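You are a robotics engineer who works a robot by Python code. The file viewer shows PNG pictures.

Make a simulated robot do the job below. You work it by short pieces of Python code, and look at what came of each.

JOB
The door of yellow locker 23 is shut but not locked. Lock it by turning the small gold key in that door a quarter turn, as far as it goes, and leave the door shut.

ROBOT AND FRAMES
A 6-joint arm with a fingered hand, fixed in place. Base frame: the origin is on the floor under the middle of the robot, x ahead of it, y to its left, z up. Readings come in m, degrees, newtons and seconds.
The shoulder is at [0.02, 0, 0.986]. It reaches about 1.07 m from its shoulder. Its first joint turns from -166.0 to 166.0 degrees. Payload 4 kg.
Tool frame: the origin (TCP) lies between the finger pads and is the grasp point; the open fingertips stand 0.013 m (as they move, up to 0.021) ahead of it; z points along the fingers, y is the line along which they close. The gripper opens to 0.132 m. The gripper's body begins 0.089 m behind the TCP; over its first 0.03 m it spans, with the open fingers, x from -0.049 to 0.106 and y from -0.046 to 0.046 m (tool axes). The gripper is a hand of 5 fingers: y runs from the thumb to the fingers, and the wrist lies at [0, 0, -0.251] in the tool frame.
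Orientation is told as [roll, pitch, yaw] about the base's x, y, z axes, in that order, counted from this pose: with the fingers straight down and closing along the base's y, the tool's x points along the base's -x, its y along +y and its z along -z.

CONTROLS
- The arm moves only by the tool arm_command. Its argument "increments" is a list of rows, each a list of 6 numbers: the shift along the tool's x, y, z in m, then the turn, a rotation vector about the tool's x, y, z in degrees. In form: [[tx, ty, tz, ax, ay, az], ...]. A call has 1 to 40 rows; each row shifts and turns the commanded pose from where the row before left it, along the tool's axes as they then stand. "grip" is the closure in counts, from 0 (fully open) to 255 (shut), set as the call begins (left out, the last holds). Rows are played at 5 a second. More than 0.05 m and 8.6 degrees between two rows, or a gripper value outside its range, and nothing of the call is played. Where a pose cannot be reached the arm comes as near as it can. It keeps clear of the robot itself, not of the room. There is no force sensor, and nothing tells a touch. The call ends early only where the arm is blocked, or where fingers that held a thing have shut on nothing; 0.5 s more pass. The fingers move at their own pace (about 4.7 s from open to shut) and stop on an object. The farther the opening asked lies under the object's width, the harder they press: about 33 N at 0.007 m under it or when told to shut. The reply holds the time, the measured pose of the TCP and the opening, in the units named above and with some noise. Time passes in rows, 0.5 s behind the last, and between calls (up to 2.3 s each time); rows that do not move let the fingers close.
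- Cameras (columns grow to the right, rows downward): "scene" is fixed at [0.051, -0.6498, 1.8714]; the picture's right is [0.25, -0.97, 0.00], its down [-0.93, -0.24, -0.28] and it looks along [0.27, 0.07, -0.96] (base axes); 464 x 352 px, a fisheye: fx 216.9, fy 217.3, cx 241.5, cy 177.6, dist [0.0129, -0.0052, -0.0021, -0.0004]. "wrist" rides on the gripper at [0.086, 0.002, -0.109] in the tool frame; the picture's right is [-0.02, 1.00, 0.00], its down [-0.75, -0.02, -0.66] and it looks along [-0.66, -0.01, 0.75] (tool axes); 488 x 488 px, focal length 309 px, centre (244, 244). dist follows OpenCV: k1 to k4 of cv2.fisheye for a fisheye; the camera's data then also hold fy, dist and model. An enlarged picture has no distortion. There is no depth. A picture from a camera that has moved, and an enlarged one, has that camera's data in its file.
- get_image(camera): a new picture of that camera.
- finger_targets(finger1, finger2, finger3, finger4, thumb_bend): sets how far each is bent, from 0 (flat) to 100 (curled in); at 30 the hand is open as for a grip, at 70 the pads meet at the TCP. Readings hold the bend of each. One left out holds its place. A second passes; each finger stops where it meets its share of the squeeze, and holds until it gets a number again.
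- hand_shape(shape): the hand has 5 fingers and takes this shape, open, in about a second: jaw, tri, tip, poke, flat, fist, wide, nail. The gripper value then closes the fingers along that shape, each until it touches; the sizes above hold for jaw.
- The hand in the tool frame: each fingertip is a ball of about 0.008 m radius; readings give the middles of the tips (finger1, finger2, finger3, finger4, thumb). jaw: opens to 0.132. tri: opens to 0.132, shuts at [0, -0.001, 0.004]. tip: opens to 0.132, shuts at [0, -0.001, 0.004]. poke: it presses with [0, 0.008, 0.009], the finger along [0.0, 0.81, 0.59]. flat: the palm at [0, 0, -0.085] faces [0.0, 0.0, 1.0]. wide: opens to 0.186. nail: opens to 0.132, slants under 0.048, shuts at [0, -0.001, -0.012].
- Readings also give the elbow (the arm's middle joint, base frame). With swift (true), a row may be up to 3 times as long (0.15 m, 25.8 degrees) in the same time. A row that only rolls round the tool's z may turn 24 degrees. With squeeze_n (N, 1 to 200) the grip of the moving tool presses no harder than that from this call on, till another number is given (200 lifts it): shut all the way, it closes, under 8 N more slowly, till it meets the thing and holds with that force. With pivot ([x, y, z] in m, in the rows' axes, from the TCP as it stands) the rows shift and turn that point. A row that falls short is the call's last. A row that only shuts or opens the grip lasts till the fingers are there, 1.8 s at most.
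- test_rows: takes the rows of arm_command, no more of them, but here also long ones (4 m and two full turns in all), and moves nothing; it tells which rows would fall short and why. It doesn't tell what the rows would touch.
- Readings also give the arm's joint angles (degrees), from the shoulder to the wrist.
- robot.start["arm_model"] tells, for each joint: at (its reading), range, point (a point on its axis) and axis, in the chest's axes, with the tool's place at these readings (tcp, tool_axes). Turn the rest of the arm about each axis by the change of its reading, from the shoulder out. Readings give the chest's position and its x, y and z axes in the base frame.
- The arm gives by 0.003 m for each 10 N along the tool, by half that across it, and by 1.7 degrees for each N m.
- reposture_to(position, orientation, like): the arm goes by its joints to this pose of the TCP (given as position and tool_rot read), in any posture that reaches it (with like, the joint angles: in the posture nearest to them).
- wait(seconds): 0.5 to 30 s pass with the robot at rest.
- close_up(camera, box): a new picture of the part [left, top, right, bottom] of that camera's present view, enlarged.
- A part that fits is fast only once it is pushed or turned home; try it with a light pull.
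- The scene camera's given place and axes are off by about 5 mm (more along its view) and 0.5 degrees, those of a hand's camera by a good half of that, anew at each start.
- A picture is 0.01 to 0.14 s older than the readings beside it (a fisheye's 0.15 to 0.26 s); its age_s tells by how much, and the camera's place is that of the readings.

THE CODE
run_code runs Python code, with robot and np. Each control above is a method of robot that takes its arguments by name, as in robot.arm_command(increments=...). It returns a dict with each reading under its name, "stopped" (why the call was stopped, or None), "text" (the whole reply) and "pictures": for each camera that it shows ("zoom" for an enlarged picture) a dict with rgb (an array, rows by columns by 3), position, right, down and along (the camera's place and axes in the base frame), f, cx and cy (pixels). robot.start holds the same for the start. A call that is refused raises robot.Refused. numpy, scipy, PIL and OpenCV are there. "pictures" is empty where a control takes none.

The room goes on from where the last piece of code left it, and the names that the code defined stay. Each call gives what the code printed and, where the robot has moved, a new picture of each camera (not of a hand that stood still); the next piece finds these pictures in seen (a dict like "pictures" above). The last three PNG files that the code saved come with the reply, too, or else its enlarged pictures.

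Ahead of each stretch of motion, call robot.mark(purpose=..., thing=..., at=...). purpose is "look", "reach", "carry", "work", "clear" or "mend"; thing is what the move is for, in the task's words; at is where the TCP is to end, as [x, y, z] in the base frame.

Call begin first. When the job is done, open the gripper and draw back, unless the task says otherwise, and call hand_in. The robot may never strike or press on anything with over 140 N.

Request:
begin()

```text
The code runs in /workdir/runs/start0.
t: 0.0
position: [0.2589, -0.2774, 1.3338]
tool_rot: [0.0, -0.1, 0.0]
gripper_width: 0.1316
shape: jaw
bend: [30.0, 30.0, 30.0, 30.0, 30.0]
fingertips: [[0.0353, 0.0741, 0.005], [0.0115, 0.074, 0.0047], [-0.0123, 0.074, 0.005], [-0.0347, 0.0744, 0.0054], [0.0006, -0.0765, 0.0031]]
joint angles: [49.1, -0.6, 0.0, 73.3, -0.2, 107.2, -139.0]
elbow: [0.0436, -0.0287, 1.4409]
chest position: [-0.001, -0.0, 0.9869]
chest axes: [[1.0, 0.0, 0.0], [0.0, 1.0, 0.0], [0.0, 0.0, 1.0]]
at 0 s; pictures: scene, wrist
```

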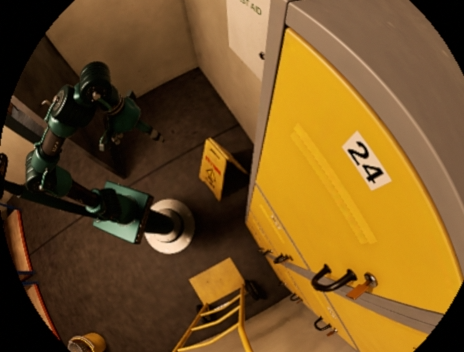

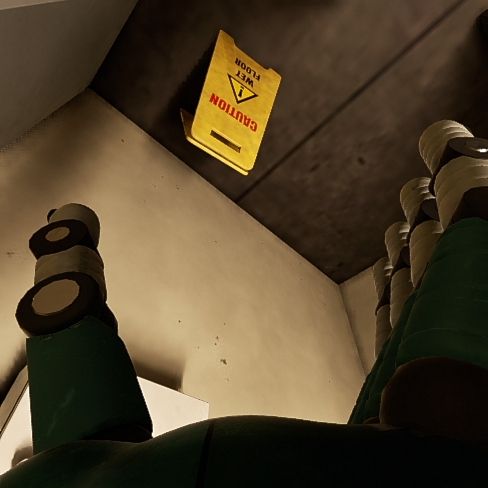

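```python
from PIL import Image
import json
s=robot.start
print(s.keys())
print(s['arm_model'])
for k,p in s['pictures'].items():
    print(k,{a:b for a,b in p.items() if a!='rgb'})
im=Image.fromarray(s['pictures']['scene']['rgb']).resize((464*3,352*3),Image.LANCZOS); im.save('scene3.png')
z=robot.close_up(camera='scene',box=[230,200,400,352])
p=z['pictures']['zoom'];print({a:b for a,b in p.items() if a!='rgb'},p['rgb'].shape)
Image.fromarray(p['rgb']).save('z1.png')
```

```text
dict_keys(['stopped', 'text', 't', 'position', 'tool_rot', 'gripper_width', 'shape', 'bend', 'fingertips', 'joint angles', 'elbow', 'chest position', 'chest axes', 'pictures', 'arm_model'])
{'at': [49.11, -0.55, 0.0, 73.32, -0.15, 107.23, -138.96], 'range': [[-164.0, 164.0], [-84.0, 118.0], [0.0, 0.0], [2.0, 147.0], [-84.0, 84.0], [-115.0, 115.0], [-172.0, 172.0]], 'point': [[0.02, 0.0, -0.1761], [0.02, 0.0, 0.0], [0.0191, 0.001, 0.1364], [0.0435, -0.0272, 0.4551], [0.2065, -0.2154, 0.5746], [0.2592, -0.276, 0.5995], [0.2592, -0.276, 0.5295]], 'axis': [[0.0, 0.0, -1.0], [0.756, 0.6546, 0.0], [0.0, 0.0, 0.0], [0.756, 0.6546, 0.0], [0.1939, -0.2239, -0.9551], [0.7544, 0.6565, -0.0008], [-0.0006, -0.0005, -1.0]], 'slides': [False, False, False, False, False, False, False], 'tcp': [0.2591, -0.2761, 0.3481], 'tool_axes': [[-1.0, 0.0001, 0.0006], [0.0001, 1.0, -0.0005], [-0.0006, -0.0005, -1.0]]}
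scene {'position': array([ 0.051 , -0.6498,  1.8714]), 'right': array([ 0.2509, -0.968 ,  0.    ]), 'down': array([-0.9284, -0.2406, -0.2831]), 'along': array([ 0.2741,  0.071 , -0.9591]), 'f': 216.9, 'cx': 241.5, 'cy': 177.6, 'fy': 217.3, 'dist': array([ 0.0129, -0.0052, -0.0021, -0.0004]), 'model': 'fisheye', 'age_s': 0.177}
wrist {'position': array([ 0.1747, -0.2751,  1.442 ]), 'right': array([2.070e-02, 9.998e-01, 7.000e-04]), 'down': array([ 0.7535, -0.0161,  0.6573]), 'along': array([ 0.6572, -0.0131, -0.7537]), 'f': 308.7, 'cx': 244.0, 'cy': 244.0, 'age_s': 0.088}
{'position': array([ 0.051 , -0.6498,  1.8714]), 'right': array([ 0.2509, -0.968 ,  0.    ]), 'down': array([-0.9284, -0.2406, -0.2831]), 'along': array([ 0.2741,  0.071 , -0.9591]), 'f': 348.5, 'cx': 23.5, 'cy': -28.1, 'age_s': 0.177} (464, 464, 3)
at 0 s; pictures: scene3.png, z1.png
```

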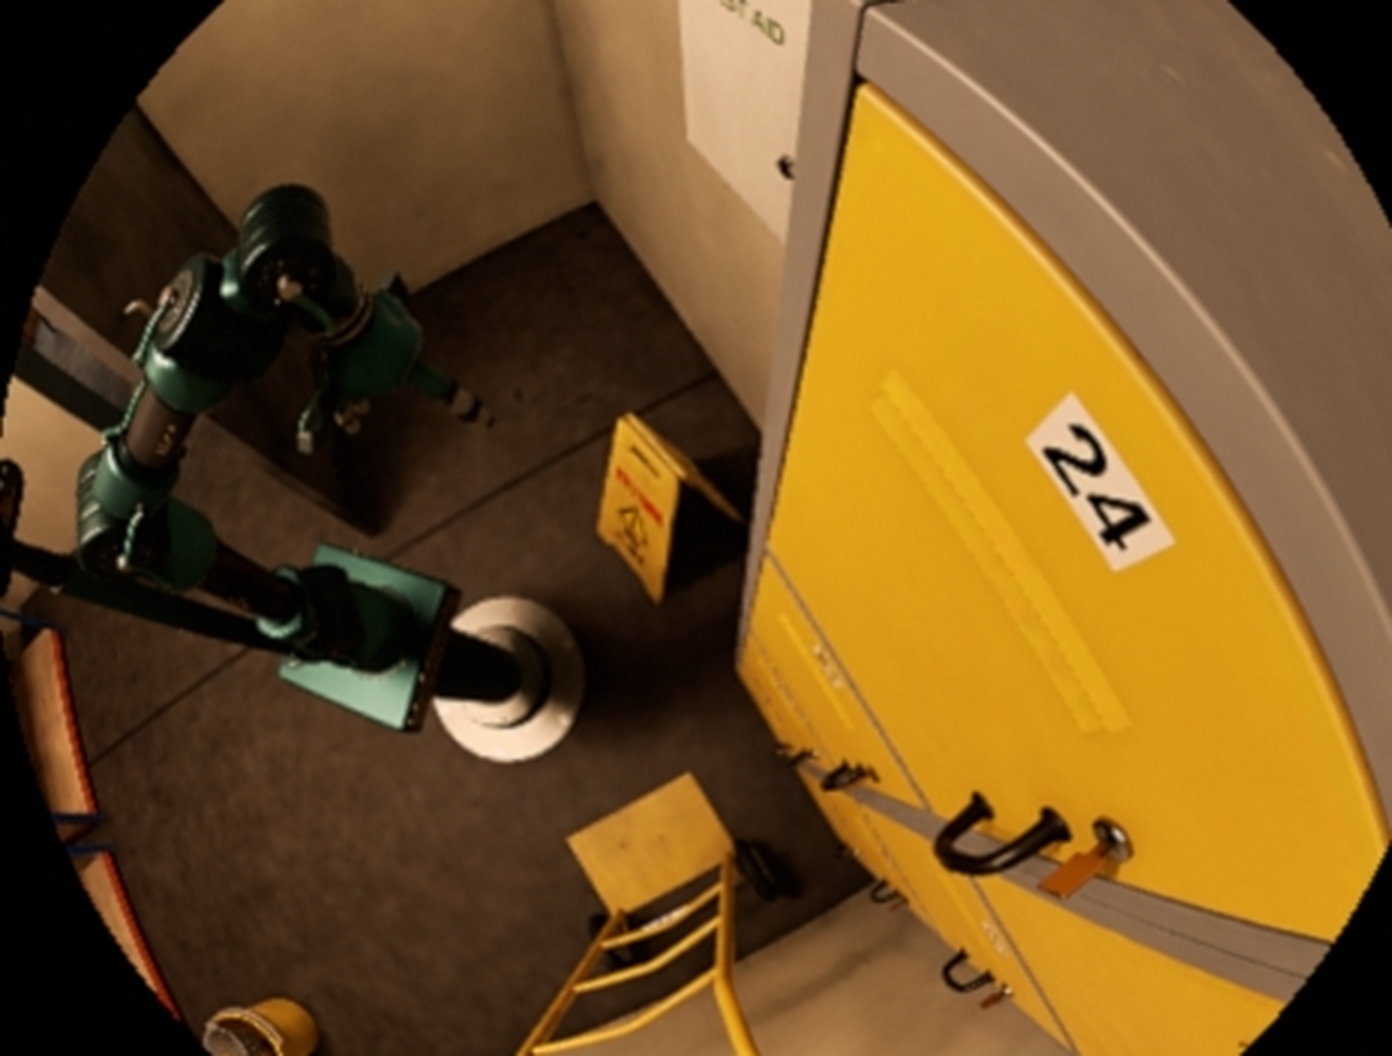

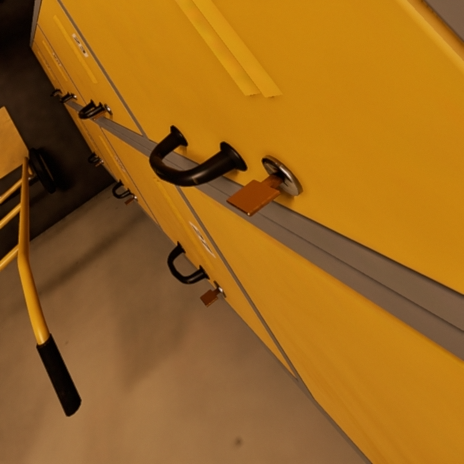

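```python
Z={}
def zoom(cam,box,name,scale=2):
    p=robot.close_up(camera=cam,box=box)['pictures']['zoom']
    Z[name]=p
    im=Image.fromarray(p['rgb']); im=im.resize((im.width*scale,im.height*scale),Image.LANCZOS); im.save(name+'.png')
    print(name,p['f'],p['cx'],p['cy'],p['rgb'].shape,p['along'])
    return p
zoom('scene',[245,195,310,270],'a');zoom('scene',[265,240,300,275],'b');zoom('scene',[300,295,350,345],'c')
```

```text
a 1196.5 14.1 -96.4 (464, 464, 3) [ 0.2741  0.071  -0.9591]
b 1730.9 -121.3 -450.8 (464, 464, 3) [ 0.2741  0.071  -0.9591]
c 982.3 -265.2 -603.4 (464, 464, 3) [ 0.2741  0.071  -0.9591]
at 0 s; pictures: a.png, b.png, c.png
```

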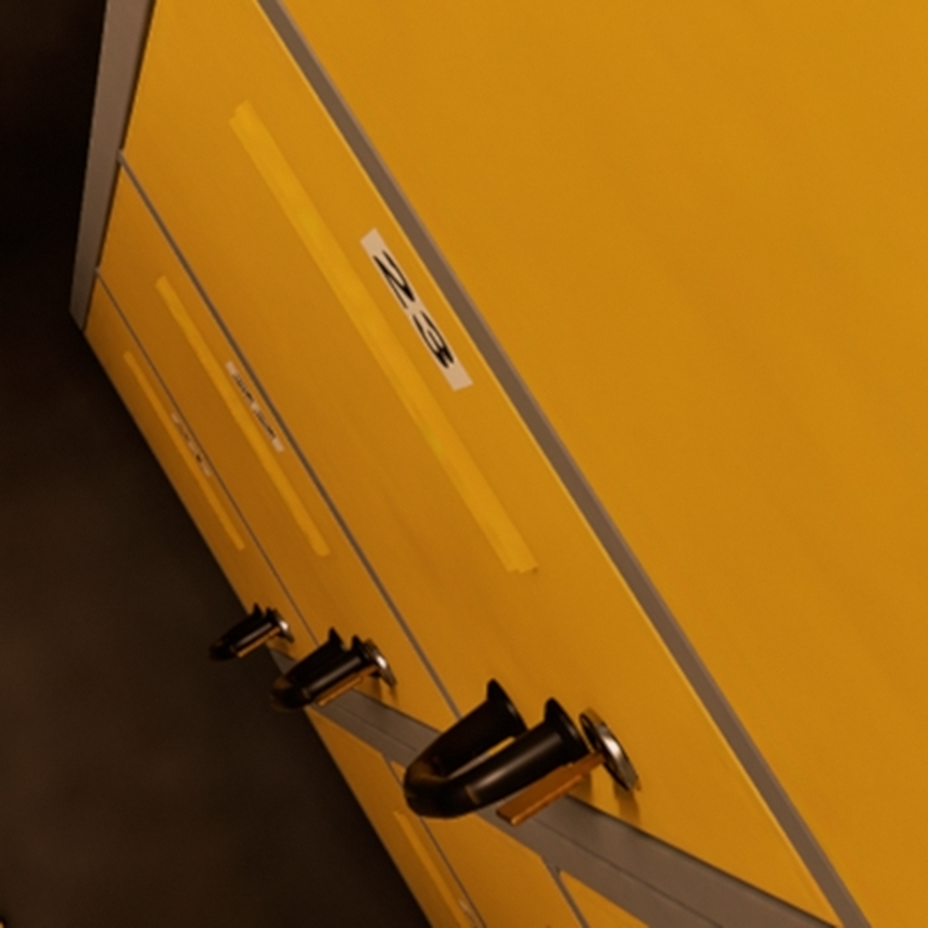

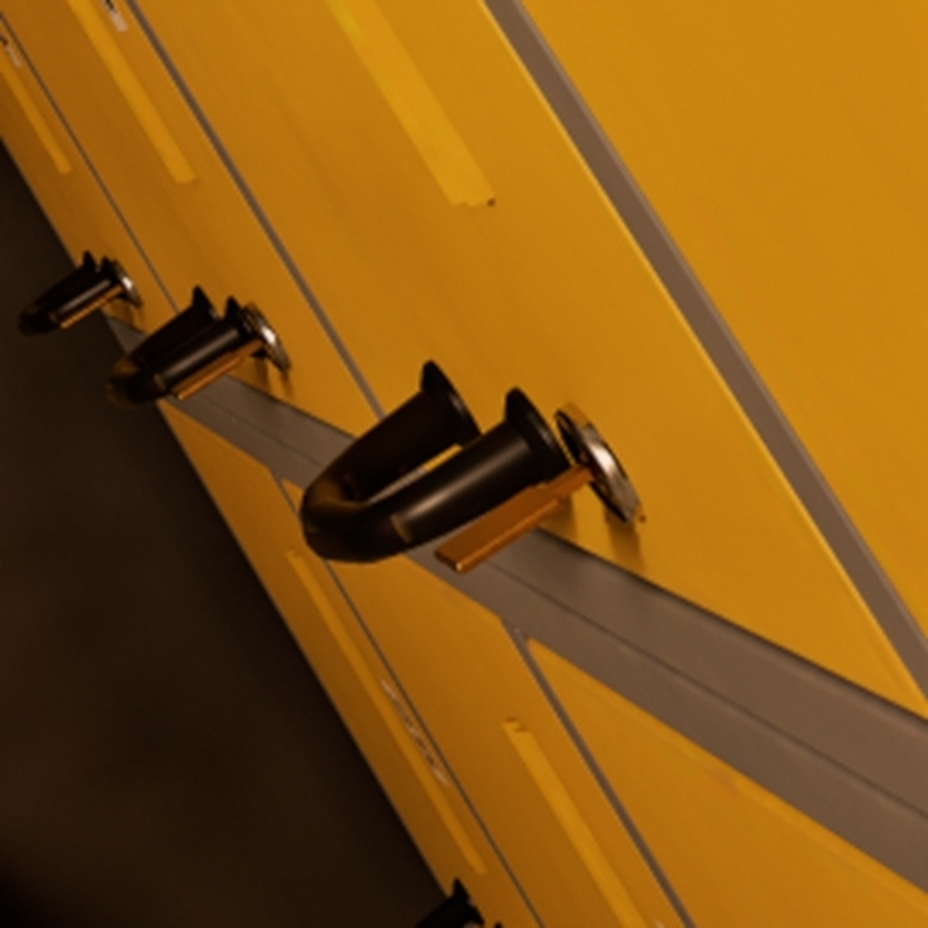

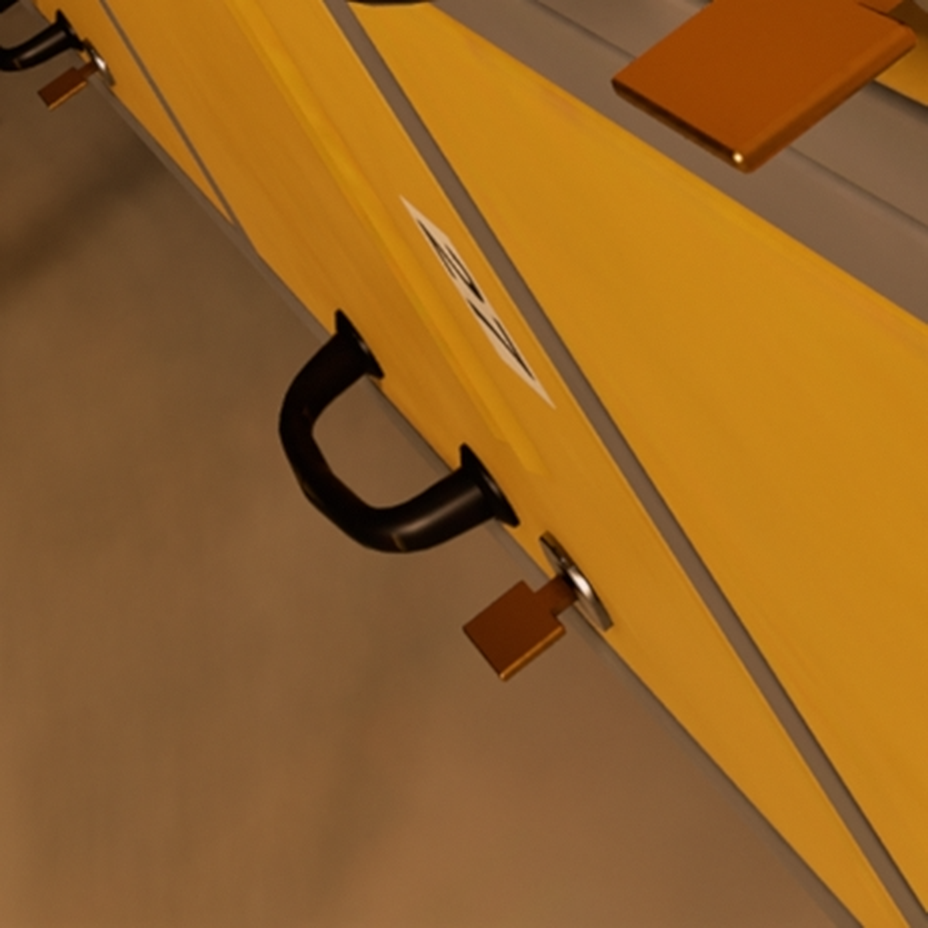

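```python
def ray(p,u,v,scale=1):
    u=(u+0.5)/scale-0.5; v=(v+0.5)/scale-0.5
    d=p['along']+p['right']*(u-p['cx'])/p['f']+p['down']*(v-p['cy'])/p['f']
    return np.array(p['position']),d/np.linalg.norm(d)
def onz(r,z):
    o,d=r;return o+d*(z-o[2])/d[2]
def onplane(r,p0,n):
    o,d=r;return o+d*np.dot(p0-o,n)/np.dot(d,n)
np.set_printoptions(precision=4,suppress=True)
a=Z['a']
for z in (0,0.05,0.1):
    A=onz(ray(a,85,331,2),z);B=onz(ray(a,428,925,2),z);C=onz(ray(a,70,312,2),z)
    d=(B-A)/np.linalg.norm(B-A)
    print(z,A,B,C,d,np.degrees(np.arctan2(d[1],d[0])))
    n=np.array([d[1],-d[0],0]); 
    if np.dot(n,a['position']-A)<0:n=-n
    print('n',n,'camdist',np.dot(n,a['position']-A))
    for nm,pp,(u,v) in [('lock23','b',(600,465)),('lock22','b',(265,335)),('lock21','b',(122,282)),('h23top','b',(535,432)),('h23bot','b',(450,402)),('lock27','c',(577,582)),('h27t','c',(490,487)),('h27b','c',(360,345)),('corner22/23','a',(122,155)),('corner21/22','a',(98,270))]:
        print('  ',nm,onplane(ray(Z[pp],u,v,2),A,n))
```

```text
0 [ 0.1921 -0.6578  0.    ] [-0.1505 -0.9977  0.    ] [ 0.2031 -0.6432  0.    ] [-0.71   -0.7042  0.    ] -135.23296592631226
n [-0.7042  0.71    0.    ] camdist 0.10507536709249153
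   lock23 [ 0.0308 -0.8179  1.1776]
   lock22 [ 0.0286 -0.8201  0.7196]
   lock21 [ 0.0252 -0.8234  0.25  ]
   h23top [ 0.0321 -0.8166  1.126 ]
   h23bot [ 0.0312 -0.8175  1.0329]
   lock27 [-0.1869 -1.0338  1.1976]
   h27t [-0.1869 -1.0338  1.1484]
   h27b [-0.1868 -1.0337  1.057 ]
   corner22/23 [ 0.1986 -0.6514  0.8819]
   corner21/22 [ 0.1952 -0.6548  0.4383]
0.05 [ 0.1883 -0.6576  0.05  ] [-0.1451 -0.9884  0.05  ] [ 0.199  -0.6434  0.05  ] [-0.71   -0.7042  0.    ] -135.23296592631226
n [-0.7042  0.71    0.    ] camdist 0.10226796709536397
   lock23 [ 0.0313 -0.8134  1.1962]
   lock22 [ 0.0292 -0.8155  0.7504]
   lock21 [ 0.0259 -0.8188  0.2933]
   h23top [ 0.0326 -0.8121  1.1459]
   h23bot [ 0.0317 -0.813   1.0553]
   lock27 [-0.1806 -1.0235  1.2156]
   h27t [-0.1805 -1.0235  1.1677]
   h27b [-0.1805 -1.0234  1.0787]
   corner22/23 [ 0.1946 -0.6514  0.9083]
   corner21/22 [ 0.1913 -0.6546  0.4766]
0.1 [ 0.1846 -0.6574  0.1   ] [-0.1397 -0.9791  0.1   ] [ 0.1949 -0.6436  0.1   ] [-0.71   -0.7042  0.    ] -135.23296592631226
n [-0.7042  0.71    0.    ] camdist 0.09946056709823635
   lock23 [ 0.0318 -0.8089  1.2147]
   lock22 [ 0.0298 -0.811   0.7811]
   lock21 [ 0.0266 -0.8141  0.3366]
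   h23top [ 0.0331 -0.8076  1.1658]
   h23bot [ 0.0322 -0.8085  1.0777]
   lock27 [-0.1742 -1.0133  1.2336]
   h27t [-0.1742 -1.0132  1.187 ]
   h27b [-0.1741 -1.0132  1.1005]
   corner22/23 [ 0.1907 -0.6514  0.9348]
   corner21/22 [ 0.1875 -0.6545  0.5149]
at 0 s; pictures: none, as the robot has not moved
```

```python
zoom('scene',[340,265,385,305],'d');zoom('scene',[305,255,385,305],'e');zoom('scene',[277,248,297,268],'f')
from scipy.spatial.transform import Rotation as Rot
from scipy.optimize import least_squares
M=s['arm_model']; chest=np.array([0,0,0.986])
def fk(q,allp=False):
    T=np.eye(4);pts=[]
    for i in range(7):
        ax=np.array(M['axis'][i]);p=np.array(M['point'][i])
        pts.append((T@np.r_[p,1])[:3]+chest)
        if np.linalg.norm(ax)<0.5: continue
        R=Rot.from_rotvec(ax/np.linalg.norm(ax)*np.radians(q[i]-M['at'][i])).as_matrix()
        Ti=np.eye(4);Ti[:3,:3]=R;Ti[:3,3]=p-R@p
        T=T@Ti
    P=(T@np.r_[M['tcp'],1])[:3]+chest; R=T[:3,:3]@np.array(M['tool_axes']).T
    return (P,R,np.array(pts)) if allp else (P,R)
idx=[0,1,3,4,5,6]
lo=np.array(M['range'])[idx,0];hi=np.array(M['range'])[idx,1]
def ik(P,R,q0):
    def full(x):
        q=np.zeros(7);q[idx]=x;return q
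    def f(x):
        p,r=fk(full(x));return np.r_[(p-P)*5,Rot.from_matrix(r@R.T).as_rotvec()]
    r=least_squares(f,np.clip(np.array(q0)[idx],lo+1e-3,hi-1e-3),bounds=(lo,hi))
    return full(r.x),np.linalg.norm(r.fun)
n=np.array([-0.7042,0.71,0]);L=np.array([0.031,-0.815,1.19])
def Rtool(roll,zdir=None):
    z=-n if zdir is None else zdir
    z=z/np.linalg.norm(z);x=np.array([0,0,1.])-z*z[2];x/=np.linalg.norm(x);y=np.cross(z,x)
    return np.c_[x,y,z]@Rot.from_euler('z',roll,degrees=True).as_matrix()
rng=np.random.default_rng(0)
for d in (0.03,0.18):
  for roll in (0,90,-90,180):
    sols=[]
    for k in range(12):
        q0=np.zeros(7);q0[idx]=rng.uniform(lo,hi)
        q,e=ik(L+n*d,Rtool(roll),q0)
        if e<1e-3 and not any(np.abs(q-x).max()<1 for x in sols): sols.append(q)
    print(d,roll,[np.round(x) for x in sols])
```

```text
d 1200.2 -620.8 -523.5 (464, 464, 3) [ 0.2741  0.071  -0.9591]
e 787.6 -247.9 -234.3 (464, 464, 3) [ 0.2741  0.071  -0.9591]
f 1730.9 -156.4 -451.3 (464, 464, 3) [ 0.2741  0.071  -0.9591]
0.03 0 [array([114.,  45.,   0.,  70., -71.,  -9.,  66.])]
0.03 90 [array([114.,  45.,   0.,  70., -71.,  -9., 156.])]
0.03 -90 [array([114.,  45.,   0.,  70., -71.,  -9., -24.])]
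0.03 180 [array([ 114.,   45.,    0.,   70.,  -71.,   -9., -114.])]
0.18 0 [array([128.,  40.,   0.,  83., -84.,  -4.,  57.])]
0.18 90 [array([128.,  40.,   0.,  83., -84.,  -4., 147.])]
0.18 -90 [array([128.,  40.,   0.,  83., -84.,  -4., -33.])]
0.18 180 [array([ 128.,   40.,    0.,   83.,  -84.,   -4., -123.])]
at 0 s; pictures: d.png, e.png, f.png
```

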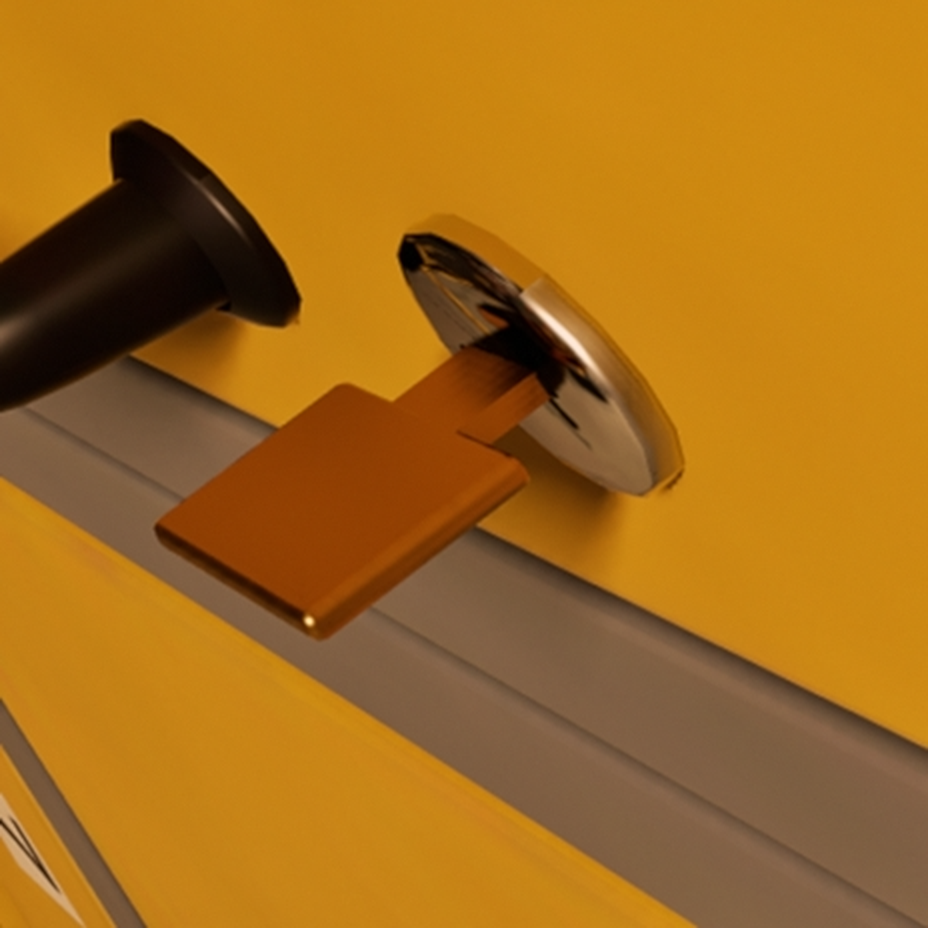

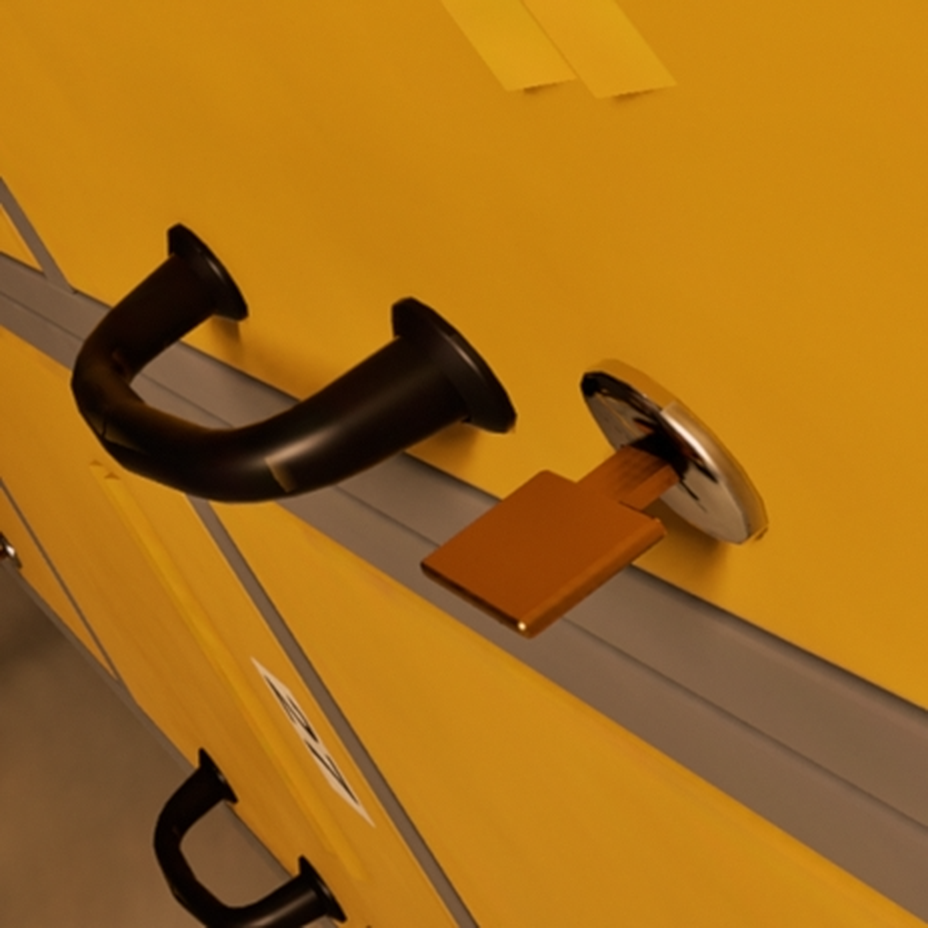

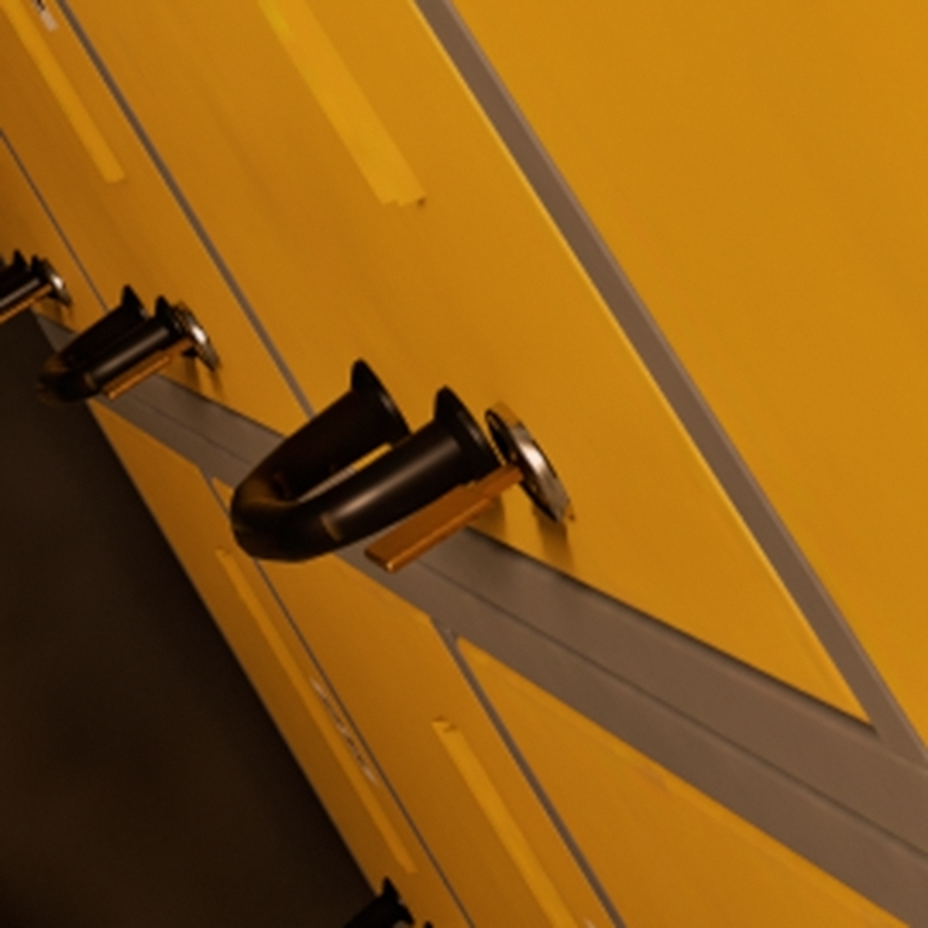

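```python
A=np.array([0.1898,-0.6577,0.03]); t=np.cross(-n,[0,0,1.])  # t: to the right when facing the door
def loc(p,o): return np.array([np.dot(p-o,t),np.dot(p-o,n),(p-o)[2]])
d=Z['d'];e=Z['e']
c24=onplane(ray(d,525,363,2),A+n*0.003,n);print('c24',c24)
print('rim',[loc(onplane(ray(d,u,v,2),A+n*0.003,n),c24) for u,v in [(402,237),(645,496)]])
O=c24-n*0.003
for u,v in [(155,530),(310,622),(518,462),(343,382),(395,402),(462,432),(470,348),(535,373)]:
    print('key',loc(onplane(ray(d,u,v,2),c24-t*0.0015,t),O))
for u,v in [(455,365),(208,272)]: print('post',loc(onplane(ray(e,u,v,2),A,n),O))
for u,v in [(430,378),(350,435),(280,465),(200,465),(130,430),(100,375),(72,375),(230,502),(320,487),(460,420),(130,468)]: print('handle',loc(onplane(ray(e,u,v,2),c24,t),O))
c=Z['c'];c27=onplane(ray(c,572,586,2),A+n*0.003,n);O=c27-n*0.003;print(c27)
for u,v in [(463,628),(503,679),(563,628),(523,581)]: print('key27',loc(onplane(ray(c,u,v,2),c27-t*0.0015,t),O))
for u,v in [(490,520),(440,543),(400,552),(365,545),(330,520),(300,485),(280,420),(330,475),(375,508),(430,487)]: print('h27',loc(onplane(ray(c,u,v,2),c27,t),O))
```

```text
c24 [ 0.0335 -0.8085  1.6431]
rim [array([-0.0097, -0.    , -0.0059]), array([ 0.01  , -0.    ,  0.0043])]
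key [-0.0015  0.0354 -0.0089]
key [-0.0015  0.0351  0.0123]
key [-0.0015  0.0135  0.012 ]
key [-0.0015  0.0135 -0.01  ]
key [-0.0015  0.0131 -0.0034]
key [-0.0015  0.0131  0.005 ]
key [-0.0015  0.0049 -0.0032]
key [-0.0015  0.0048  0.0045]
post [ 0.0016  0.     -0.0523]
post [ 0.0025 -0.     -0.1462]
handle [ 0.      0.0055 -0.0499]
handle [ 0.      0.0216 -0.05  ]
handle [ 0.      0.0325 -0.0551]
handle [ 0.      0.0403 -0.0705]
handle [ 0.      0.0423 -0.0972]
handle [-0.      0.0361 -0.1262]
handle [-0.      0.0396 -0.1346]
handle [ 0.      0.0427 -0.0547]
handle [ 0.      0.0322 -0.0427]
handle [ 0.      0.0106 -0.035 ]
handle [ 0.      0.0482 -0.0846]
[-0.1814 -1.0217  1.2167]
key27 [-0.0015  0.0337 -0.0095]
key27 [-0.0015  0.0338  0.0125]
key27 [-0.0015  0.0128  0.0115]
key27 [-0.0015  0.0126 -0.0096]
h27 [-0.      0.0078 -0.0375]
h27 [ 0.      0.0233 -0.0423]
h27 [ 0.      0.0341 -0.0492]
h27 [ 0.      0.041  -0.0602]
h27 [-0.      0.0449 -0.0778]
h27 [-0.      0.0458 -0.0988]
h27 [ 0.      0.0382 -0.1304]
h27 [ 0.      0.0364 -0.0941]
h27 [ 0.      0.0318 -0.0701]
h27 [ 0.      0.0148 -0.063 ]
at 0 s; pictures: none, as the robot has not moved
```

```python
import cv2
sc=s['pictures']['scene']
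def fray(u,v,scale=1):
    K=np.array([[sc['f'],0,sc['cx']],[0,sc['fy'],sc['cy']],[0,0,1]])
    x=cv2.fisheye.undistortPoints(np.array([[[u/scale,v/scale]]],float),K,np.array(sc['dist']))[0,0]
    d=sc['along']+sc['right']*x[0]+sc['down']*x[1]
    return sc['position'],d/np.linalg.norm(d)
print('mast',onz(fray(290,640,3),0.8),onz(fray(20,565,3),1.5))
print('truck plate',[onz(fray(u,v,3),0.0) for u,v in [(570,838),(690,775),(735,855),(612,915)]])
print('truck tops',[onz(fray(u,v,3),z) for u,v in [(525,1050),(748,1050)] for z in (0.7,0.9)])
print('truck handle',[onz(ray(p,70,412),z) for z in (1.0,1.1,1.2)])
R0=np.diag([-1.,1,-1])
def Rof(r): return Rot.from_euler('xyz',r['tool_rot'],degrees=True).as_matrix()@R0
def rows_from(P,R,poses):
    rows=[]
    for P2,R2 in poses:
        rows.append(list(R.T@(P2-P))+list(np.degrees(Rot.from_matrix(R.T@R2).as_rotvec())))
        P,R=P2,R2
    return [[float(x) for x in r] for r in rows]
q0=np.array(M['at'])
Pg=L+n*0.15; qg,e=ik(Pg,Rtool(0),[120,40,0,80,-80,-5,60]);print(qg,e)
N=26;poses=[]
def ease(u,a=0.2):
    # trapezoid speed
    v=1/(1-a)
    return v*u*u/(2*a) if u<a else (1-v*(1-u)**2/(2*a) if u>1-a else v*(u-a/2))
for i in range(1,N+1):
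    q=q0+(qg-q0)*ease(i/N)
    P,R,pts=fk(q,True);poses.append((P,R))
    print(i,loc(P,L),'wrist',pts[5],'z',R[:,2])
rows=rows_from(np.array(s['position']),Rof(s),poses)
print(np.max([np.linalg.norm(r[:3]) for r in rows]),np.max([np.linalg.norm(r[3:]) for r in rows]))
print(robot.test_rows(increments=rows)['text'])
```

```text
mast [-0.0609  0.1858  0.8   ] [-0.0523  0.0521  1.5   ]
truck plate [array([-0.4049, -0.3113,  0.    ]), array([-0.1262, -0.5953,  0.    ]), array([-0.3198, -0.7765,  0.    ]), array([-0.5947, -0.4852,  0.    ])]
truck tops [array([-0.6994, -0.4527,  0.7   ]), array([-0.5713, -0.4864,  0.9   ]), array([-0.561 , -0.8531,  0.7   ]), array([-0.4565, -0.8184,  0.9   ])]
truck handle [array([-0.5214, -0.8894,  1.    ]), array([-0.4557, -0.8619,  1.1   ]), array([-0.39  , -0.8344,  1.2   ])]
[125.1607  40.4188   0.      81.3382 -81.4101  -5.2807  58.6458] 2.9771553745212445e-11
1 [-0.539   0.2188  0.1427] wrist [ 0.2593 -0.2787  1.5841] z [ 0.0013 -0.0056 -1.    ]
2 [-0.5318  0.2093  0.1384] wrist [ 0.2593 -0.2867  1.5798] z [ 0.0073 -0.0207 -0.9998]
3 [-0.5195  0.1939  0.1313] wrist [ 0.2587 -0.3002  1.5724] z [ 0.0179 -0.045  -0.9988]
4 [-0.5019  0.1733  0.1212] wrist [ 0.2567 -0.3192  1.5618] z [ 0.0342 -0.0772 -0.9964]
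5 [-0.4788  0.1483  0.1083] wrist [ 0.2519 -0.3435  1.5476] z [ 0.0581 -0.1156 -0.9916]
6 [-0.4518  0.1219  0.0933] wrist [ 0.2433 -0.3711  1.5306] z [ 0.0897 -0.1557 -0.9837]
7 [-0.4245  0.0981  0.0782] wrist [ 0.2316 -0.3982  1.5128] z [ 0.1263 -0.192  -0.9732]
8 [-0.3972  0.0769  0.0632] wrist [ 0.2167 -0.4243  1.4946] z [ 0.1675 -0.2245 -0.96  ]
9 [-0.3701  0.0586  0.0486] wrist [ 0.1989 -0.449   1.4758] z [ 0.2132 -0.2539 -0.9434]
10 [-0.3433  0.0431  0.0345] wrist [ 0.1782 -0.472   1.4566] z [ 0.263  -0.2808 -0.923 ]
11 [-0.317   0.0306  0.0213] wrist [ 0.155  -0.4932  1.4371] z [ 0.3162 -0.3059 -0.898 ]
12 [-0.291   0.021   0.0091] wrist [ 0.1293 -0.5122  1.4172] z [ 0.3721 -0.3299 -0.8676]
13 [-0.2656  0.0144 -0.0017] wrist [ 0.1014 -0.5288  1.3972] z [ 0.4295 -0.3537 -0.8309]
14 [-0.2405  0.0109 -0.0109] wrist [ 0.0716 -0.5429  1.377 ] z [ 0.4871 -0.3782 -0.7872]
15 [-0.2156  0.0104 -0.0182] wrist [ 0.0401 -0.5542  1.3568] z [ 0.5435 -0.4041 -0.7357]
16 [-0.1909  0.0131 -0.0234] wrist [ 0.0072 -0.5626  1.3365] z [ 0.5969 -0.4321 -0.676 ]
17 [-0.1662  0.0191 -0.0265] wrist [-0.0268 -0.5681  1.3163] z [ 0.6454 -0.4626 -0.6078]
18 [-0.1412  0.0286 -0.0274] wrist [-0.0616 -0.5705  1.2961] z [ 0.6869 -0.4961 -0.5311]
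19 [-0.116   0.0418 -0.0261] wrist [-0.097  -0.5698  1.276 ] z [ 0.7193 -0.5324 -0.4462]
20 [-0.0903  0.0589 -0.0228] wrist [-0.1326 -0.566   1.2561] z [ 0.7406 -0.5713 -0.3537]
21 [-0.0642  0.08   -0.0176] wrist [-0.168  -0.5591  1.2365] z [ 0.7487 -0.6119 -0.2552]
22 [-0.0413  0.102  -0.012 ] wrist [-0.1985 -0.5507  1.2196] z [ 0.7437 -0.6478 -0.1655]
23 [-0.0233  0.1216 -0.007 ] wrist [-0.222  -0.5425  1.2066] z [ 0.7314 -0.6755 -0.0937]
24 [-0.0103  0.1369 -0.0032] wrist [-0.2386 -0.5359  1.1973] z [ 0.7179 -0.6949 -0.0418]
25 [-0.0026  0.1467 -0.0008] wrist [-0.2484 -0.5315  1.1918] z [ 0.7079 -0.7063 -0.0105]
26 [-0.    0.15 -0.  ] wrist [-0.2517 -0.53    1.19  ] z [ 0.7042 -0.71   -0.    ]
0.0406293285809027 13.506530048606688
every row is in reach
fingertips at the last pose, as now bent (base frame): [[-0.124, -0.763, 1.226], [-0.124, -0.763, 1.203], [-0.124, -0.763, 1.179], [-0.124, -0.763, 1.156], [-0.019, -0.656, 1.191]]
at 0 s; pictures: scene, wrist
```

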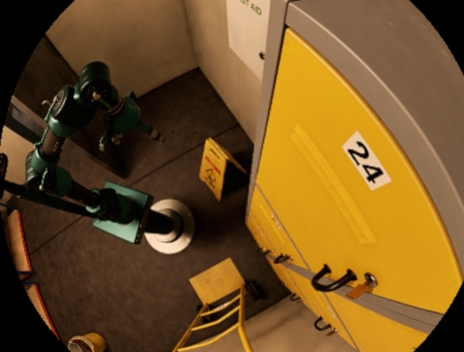

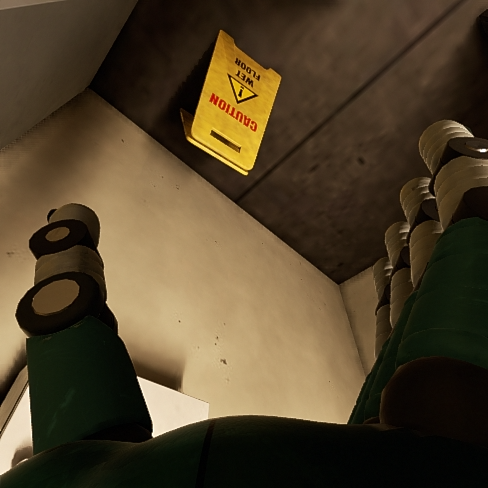

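```python
P0=np.array(s['position']);Rs=Rof(s)
def slerp(Ra,Rb,u): return Ra@Rot.from_rotvec(Rot.from_matrix(Ra.T@Rb).as_rotvec()*u).as_matrix()
box=np.array([[x,y,z] for x in(-.051,.051) for y in(-.086,.111) for z in(-.138,.013)]+[[.125,y,z] for y in(-.046,.046) for z in(-.089,-.15)])
def bez(ps,u):
    ps=[np.array(x) for x in ps]
    while len(ps)>1: ps=[a+(b-a)*u for a,b in zip(ps[:-1],ps[1:])]
    return ps[0]
up=np.array([0,0,1.])
Pg=L+n*0.17-t*0.04+up*0.01
Rg=Rtool(0,-n+t*0.15)
N=23;poses=[];q=q0.copy()
for i in range(1,N+1):
    u=ease(i/N)
    P=bez([P0,L-t*0.25+n*0.22+up*0.05,Pg],u);R=slerp(Rs,Rg,u);poses.append((P,R))
    q,e=ik(P,R,q);_,_,pts=fk(q,True)
    print(i,loc(P,L),np.round(q),round(e,4),'clear',round(min(np.dot(P+R@b-L,n) for b in box),3),round(np.dot(pts[5]-L,n),3),pts[5])
rows=rows_from(P0,Rs,poses)
print(np.max([np.linalg.norm(r[:3]) for r in rows]),np.max([np.linalg.norm(r[3:]) for r in rows]))
print(robot.test_rows(increments=rows)['text'])
```

```text
1 [-0.537   0.2212  0.1427] [  50.   -1.    0.   74.   -2.  107. -139.] 0.0 clear 0.124 0.222 [ 0.2572 -0.2774  1.5841]
2 [-0.5267  0.2211  0.1394] [  52.   -1.    0.   75.   -8.  105. -136.] 0.0 clear 0.123 0.225 [ 0.2536 -0.2772  1.5806]
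3 [-0.5097  0.2209  0.134 ] [  55.   -1.    0.   76.  -21.  103. -130.] 0.0 clear 0.122 0.23 [ 0.2471 -0.2766  1.5742]
4 [-0.4862  0.2205  0.1265] [  61.   -1.    0.   76.  -44.  101. -117.] 0.0 clear 0.12 0.238 [ 0.2372 -0.2755  1.5641]
5 [-0.4569  0.2198  0.1174] [ 67.   2.   0.  74. -77. 101. -96.] 0.0 clear 0.119 0.249 [ 0.2232 -0.2737  1.5496]
6 [-0.4269  0.2187  0.1083] [ 70.   4.   0.  71. -84. 102. -97.] 0.0833 clear 0.118 0.245 [ 0.2129 -0.2895  1.5458]
7 [-0.3973  0.2174  0.0994] [  73.    6.    0.   69.  -84.  103. -105.] 0.1932 clear 0.118 0.238 [ 0.2009 -0.3117  1.5463]
8 [-0.3682  0.2158  0.0908] [  77.    8.    0.   66.  -84.  102. -113.] 0.3022 clear 0.118 0.233 [ 0.184  -0.3349  1.5476]
9 [-0.3396  0.2139  0.0826] [  81.   10.    0.   63.  -84.  100. -123.] 0.4074 clear 0.119 0.233 [ 0.1608 -0.3585  1.5492]
10 [-0.3114  0.2117  0.0747] [  86.   12.    0.   60.  -84.   96. -134.] 0.5056 clear 0.121 0.238 [ 0.13   -0.3813  1.5504]
11 [-0.2838  0.2092  0.0671] [  92.   14.    0.   57.  -84.   90. -146.] 0.5938 clear 0.123 0.251 [ 0.0908 -0.4024  1.5498]
12 [-0.2566  0.2064  0.0599] [  99.   15.    0.   55.  -84.   82. -160.] 0.6688 clear 0.125 0.273 [ 0.0414 -0.4204  1.5448]
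13 [-0.2298  0.2033  0.0529] [ 104.   17.    0.   54.  -84.   74. -172.] 0.7277 clear 0.128 0.293 [-0.0037 -0.4371  1.5351]
14 [-0.2036  0.1999  0.0463] [ 104.   22.    0.   48.  -84.   75. -172.] 0.7908 clear 0.13 0.278 [-0.0064 -0.4611  1.5314]
15 [-0.1778  0.1963  0.0399] [ 104.   26.    0.   41.  -84.   76. -172.] 0.8632 clear 0.13 0.264 [-0.0109 -0.4843  1.5258]
16 [-0.1525  0.1924  0.0339] [ 104.   31.    0.   33.  -84.   76. -172.] 0.9406 clear 0.131 0.253 [-0.0175 -0.5068  1.518 ]
17 [-0.1277  0.1881  0.0283] [ 104.   37.    0.   23.  -84.   75. -172.] 1.0182 clear 0.133 0.243 [-0.0266 -0.5294  1.5063]
18 [-0.1034  0.1836  0.0229] [ 105.   48.    0.    2.  -84.   71. -172.] 1.0825 clear 0.135 0.239 [-0.0453 -0.5539  1.4766]
19 [-0.0804  0.179   0.018 ] [ 108.   49.    0.    2.  -84.   66. -172.] 1.142 clear 0.138 0.253 [-0.0715 -0.5597  1.4657]
20 [-0.0626  0.1752  0.0144] [ 110.   50.    0.    2.  -84.   62. -172.] 1.2003 clear 0.141 0.265 [-0.0922 -0.5637  1.4566]
21 [-0.05    0.1723  0.0119] [ 111.   50.    0.    2.  -84.   59. -172.] 1.2471 clear 0.143 0.274 [-0.1068 -0.5662  1.4497]
22 [-0.0425  0.1706  0.0105] [ 112.   51.    0.    2.  -84.   57. -172.] 1.277 clear 0.144 0.279 [-0.1155 -0.5677  1.4455]
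23 [-0.04  0.17  0.01] [ 112.   51.    0.    2.  -84.   56. -172.] 1.2872 clear 0.144 0.28 [-0.1184 -0.5681  1.444 ]
0.031432724846177124 7.7576317067815825
would fall short: row 6, 7, 8, 9, 10, 11, 12, 13, 14, 15, 16, 17, 18, 19, 20, 21, 22 (row 6: joint 4 at its end (1 is at the shoulder); short by 0.022 m and 5.0 degrees; another posture of the arm reaches the last pose)
fingertips at the last pose, as now bent (base frame): [[-0.117, -0.713, 1.236], [-0.117, -0.713, 1.213], [-0.117, -0.713, 1.189], [-0.117, -0.713, 1.166], [0.003, -0.622, 1.201]]
at 0 s; pictures: scene, wrist
```

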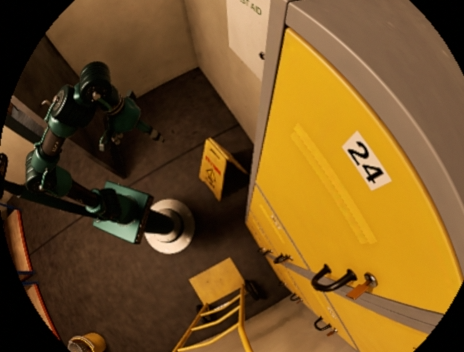

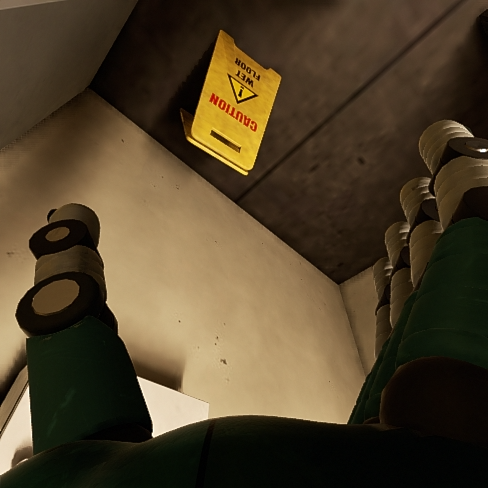

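```python
qg,e=ik(Pg,Rg,[120,40,0,80,-80,-5,60]);print(qg,e)
def sm(u,a,b):
    x=np.clip((u-a)/(b-a),0,1);return x*x*(3-2*x)
dense=[];q=q0.copy()
for u in np.linspace(0,1,201):
    P=bez([P0,L-t*0.25+n*0.22+up*0.05,Pg],u)
    w=np.clip((u-0.2)/0.8,0,1); w=w*w*(2-w)
    q[4]=q0[4]+(qg[4]-q0[4])*w
    q[5]=q0[5]+(qg[5]-q0[5])*(1-(1-u)**1.6)
    q[6]=q0[6]+(qg[6]-q0[6])*(u**1.5)
    def f(x):
        qq=q.copy();qq[[0,1,3]]=x;return fk(qq)[0]-P
    q[[0,1,3]]=least_squares(f,q[[0,1,3]],xtol=1e-12,ftol=1e-12,gtol=1e-14).x
    dense.append((P,fk(q)[1],q.copy()))
cost=np.r_[0,np.cumsum([max(np.linalg.norm(b[0]-a[0])/0.045,np.degrees(Rot.from_matrix(a[1].T@b[1]).magnitude())/8.3) for a,b in zip(dense[:-1],dense[1:])])]
print(cost[-1])
N=int(np.ceil(cost[-1]/0.93));poses=[]
for i in range(1,N+1):
    k=np.interp(ease(i/N,0.07)*cost[-1],cost,np.arange(201));k0=min(int(k),199);f_=k-k0
    P=dense[k0][0]*(1-f_)+dense[k0+1][0]*f_;R=slerp(dense[k0][1],dense[k0+1][1],f_);poses.append((P,R))
    _,_,pts=fk(dense[k0][2],True)
    print(i,loc(P,L),np.round(dense[k0][2]),'clear',round(min(np.dot(P+R@b-L,n) for b in box),3),round(np.dot(pts[5]-L,n),3),pts[5],pts[3])
rows=rows_from(P0,Rs,poses)
print(N,np.max([np.linalg.norm(r[:3]) for r in rows]),np.max([np.linalg.norm(r[3:]) for r in rows]))
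print(robot.test_rows(increments=rows)['text'])
```

```text
[125.365   29.8065   0.     100.7956 -75.8249 -11.853   50.8828] 3.839493950844634e-11
32.208934786801834
1 [-0.5351  0.2212  0.1421] [  50.   -1.    0.   74.   -0.  106. -139.] clear 0.124 0.224 [ 0.255  -0.277   1.5842] [ 0.0415 -0.0255  1.4413]
2 [-0.5202  0.2211  0.1373] [  52.   -3.    0.   77.   -0.  102. -138.] clear 0.126 0.24 [ 0.235  -0.2747  1.5789] [ 0.03   -0.0129  1.4422]
3 [-0.4984  0.2208  0.1304] [  55.   -6.    0.   82.   -0.   94. -135.] clear 0.129 0.263 [ 0.2061 -0.2704  1.5686] [0.0152 0.007  1.4424]
4 [-0.4768  0.2203  0.1236] [  59.   -9.    0.   87.   -0.   87. -132.] clear 0.135 0.284 [ 0.1807 -0.2659  1.5564] [0.0044 0.0257 1.4415]
5 [-0.456   0.2198  0.1171] [  62.  -11.    0.   90.   -0.   81. -128.] clear 0.142 0.301 [ 0.1612 -0.2623  1.5446] [-0.0019  0.0407  1.4402]
6 [-0.4356  0.2191  0.1109] [  65.  -13.    0.   94.   -0.   74. -124.] clear 0.151 0.317 [ 0.1418 -0.259   1.53  ] [-0.0062  0.0556  1.4384]
7 [-0.4156  0.2183  0.1049] [  67.  -14.    0.   98.   -0.   68. -119.] clear 0.161 0.329 [ 0.127  -0.2571  1.5167] [-0.0077  0.0666  1.4368]
8 [-0.3953  0.2173  0.0988] [  70.  -15.    0.  101.   -1.   63. -115.] clear 0.159 0.339 [ 0.1135 -0.2564  1.5029] [-0.0072  0.0755  1.4354]
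9 [-0.375   0.2162  0.0928] [  74.  -16.    0.  104.   -2.   56. -109.] clear 0.146 0.348 [ 0.0991 -0.2572  1.4871] [-0.0045  0.083   1.4342]
10 [-0.3549  0.2149  0.087 ] [  77.  -16.    0.  106.   -4.   51. -103.] clear 0.134 0.355 [ 0.0868 -0.2594  1.4732] [-0.0005  0.087   1.4337]
11 [-0.3352  0.2135  0.0814] [ 81. -16.   0. 109.  -6.  45. -96.] clear 0.124 0.362 [ 0.0728 -0.2635  1.4575] [0.0053 0.0885 1.4336]
12 [-0.3162  0.212   0.076 ] [ 84. -16.   0. 111.  -9.  40. -90.] clear 0.117 0.368 [ 0.0603 -0.2683  1.444 ] [0.0111 0.087  1.4341]
13 [-0.2979  0.2105  0.071 ] [ 88. -15.   0. 113. -12.  35. -83.] clear 0.112 0.373 [ 0.0455 -0.2751  1.4288] [0.0176 0.0819 1.4351]
14 [-0.2804  0.2088  0.0662] [ 92. -15.   0. 114. -15.  31. -77.] clear 0.11 0.377 [ 0.0338 -0.281   1.4176] [0.0221 0.0757 1.4362]
15 [-0.2637  0.2071  0.0618] [ 95. -13.   0. 115. -18.  26. -70.] clear 0.11 0.382 [ 0.0195 -0.2887  1.4046] [0.0262 0.066  1.4377]
16 [-0.2479  0.2054  0.0576] [ 99. -12.   0. 116. -22.  23. -64.] clear 0.113 0.386 [ 0.0067 -0.2958  1.3936] [0.0284 0.0556 1.439 ]
17 [-0.2329  0.2037  0.0537] [102. -10.   0. 117. -26.  18. -56.] clear 0.118 0.39 [-0.0089 -0.3048  1.3807] [0.0289 0.0413 1.4406]
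18 [-0.2186  0.2019  0.05  ] [105.  -9.   0. 117. -29.  16. -51.] clear 0.118 0.394 [-0.0204 -0.3116  1.3714] [0.0278 0.0297 1.4415]
19 [-0.205   0.2001  0.0466] [108.  -7.   0. 117. -32.  12. -44.] clear 0.116 0.398 [-0.0347 -0.3201  1.3601] [0.0246 0.0145 1.4423]
20 [-0.1919  0.1983  0.0434] [110.  -5.   0. 117. -36.   9. -37.] clear 0.116 0.402 [-0.0494 -0.3291  1.3485] [ 0.0193 -0.0019  1.4425]
21 [-0.1794  0.1965  0.0403] [112.  -3.   0. 117. -39.   7. -31.] clear 0.118 0.405 [-0.0619 -0.3369  1.3385] [ 0.0132 -0.0164  1.4422]
22 [-0.1673  0.1947  0.0374] [114.  -1.   0. 117. -42.   5. -25.] clear 0.122 0.408 [-0.0744 -0.3449  1.3283] [ 0.0057 -0.0314  1.4412]
23 [-0.1556  0.1929  0.0347] [116.   2.   0. 117. -45.   2. -19.] clear 0.127 0.411 [-0.087  -0.3533  1.3178] [-0.0031 -0.0469  1.4395]
24 [-0.1443  0.191   0.032 ] [118.   4.   0. 116. -48.   0. -13.] clear 0.132 0.414 [-0.0996 -0.362   1.3071] [-0.0131 -0.0627  1.437 ]
25 [-0.1332  0.1891  0.0295] [119.   6.   0. 116. -51.  -2.  -7.] clear 0.139 0.416 [-0.112  -0.3709  1.296 ] [-0.0241 -0.0788  1.4335]
26 [-0.1224  0.1872  0.0271] [120.   9.   0. 115. -55.  -3.  -1.] clear 0.146 0.418 [-0.1243 -0.3802  1.2847] [-0.036 -0.095  1.429]
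27 [-0.1117  0.1852  0.0247] [121.  11.   0. 114. -57.  -5.   5.] clear 0.153 0.419 [-0.1339 -0.3879  1.2755] [-0.0459 -0.108   1.4246]
28 [-0.1012  0.1832  0.0224] [122.  14.   0. 113. -60.  -6.  11.] clear 0.151 0.421 [-0.1457 -0.3978  1.2639] [-0.0586 -0.1241  1.4182]
29 [-0.0907  0.1811  0.0202] [123.  16.   0. 111. -63.  -8.  18.] clear 0.146 0.421 [-0.1571 -0.408   1.2523] [-0.0716 -0.1401  1.4107]
30 [-0.0803  0.179   0.018 ] [124.  19.   0. 110. -66.  -9.  24.] clear 0.143 0.422 [-0.1683 -0.4187  1.2407] [-0.0845 -0.1559  1.4021]
31 [-0.0699  0.1768  0.0159] [124.  21.   0. 108. -68. -10.  30.] clear 0.142 0.422 [-0.177  -0.4275  1.2315] [-0.0948 -0.1683  1.3945]
32 [-0.0593  0.1745  0.0138] [125.  24.   0. 106. -71. -11.  37.] clear 0.142 0.421 [-0.1877 -0.4389  1.2204] [-0.1073 -0.1835  1.3841]
33 [-0.049   0.1721  0.0117] [125.  27.   0. 104. -73. -12.  44.] clear 0.143 0.42 [-0.1982 -0.4508  1.2098] [-0.1194 -0.1984  1.3728]
34 [-0.0423  0.1705  0.0104] [125.  29.   0. 102. -75. -12.  48.] clear 0.144 0.419 [-0.2046 -0.4582  1.2037] [-0.1265 -0.2071  1.3656]
35 [-0.04  0.17  0.01] [125.  29.   0. 101. -75. -12.  49.] clear 0.144 0.419 [-0.2068 -0.4608  1.2018] [-0.1288 -0.21    1.3631]
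35 0.02285738585945951 8.212546033330115
every row is in reach
fingertips at the last pose, as now bent (base frame): [[-0.117, -0.713, 1.236], [-0.117, -0.713, 1.213], [-0.117, -0.713, 1.189], [-0.117, -0.713, 1.166], [0.003, -0.623, 1.2]]
at 0 s; pictures: scene, wrist
```

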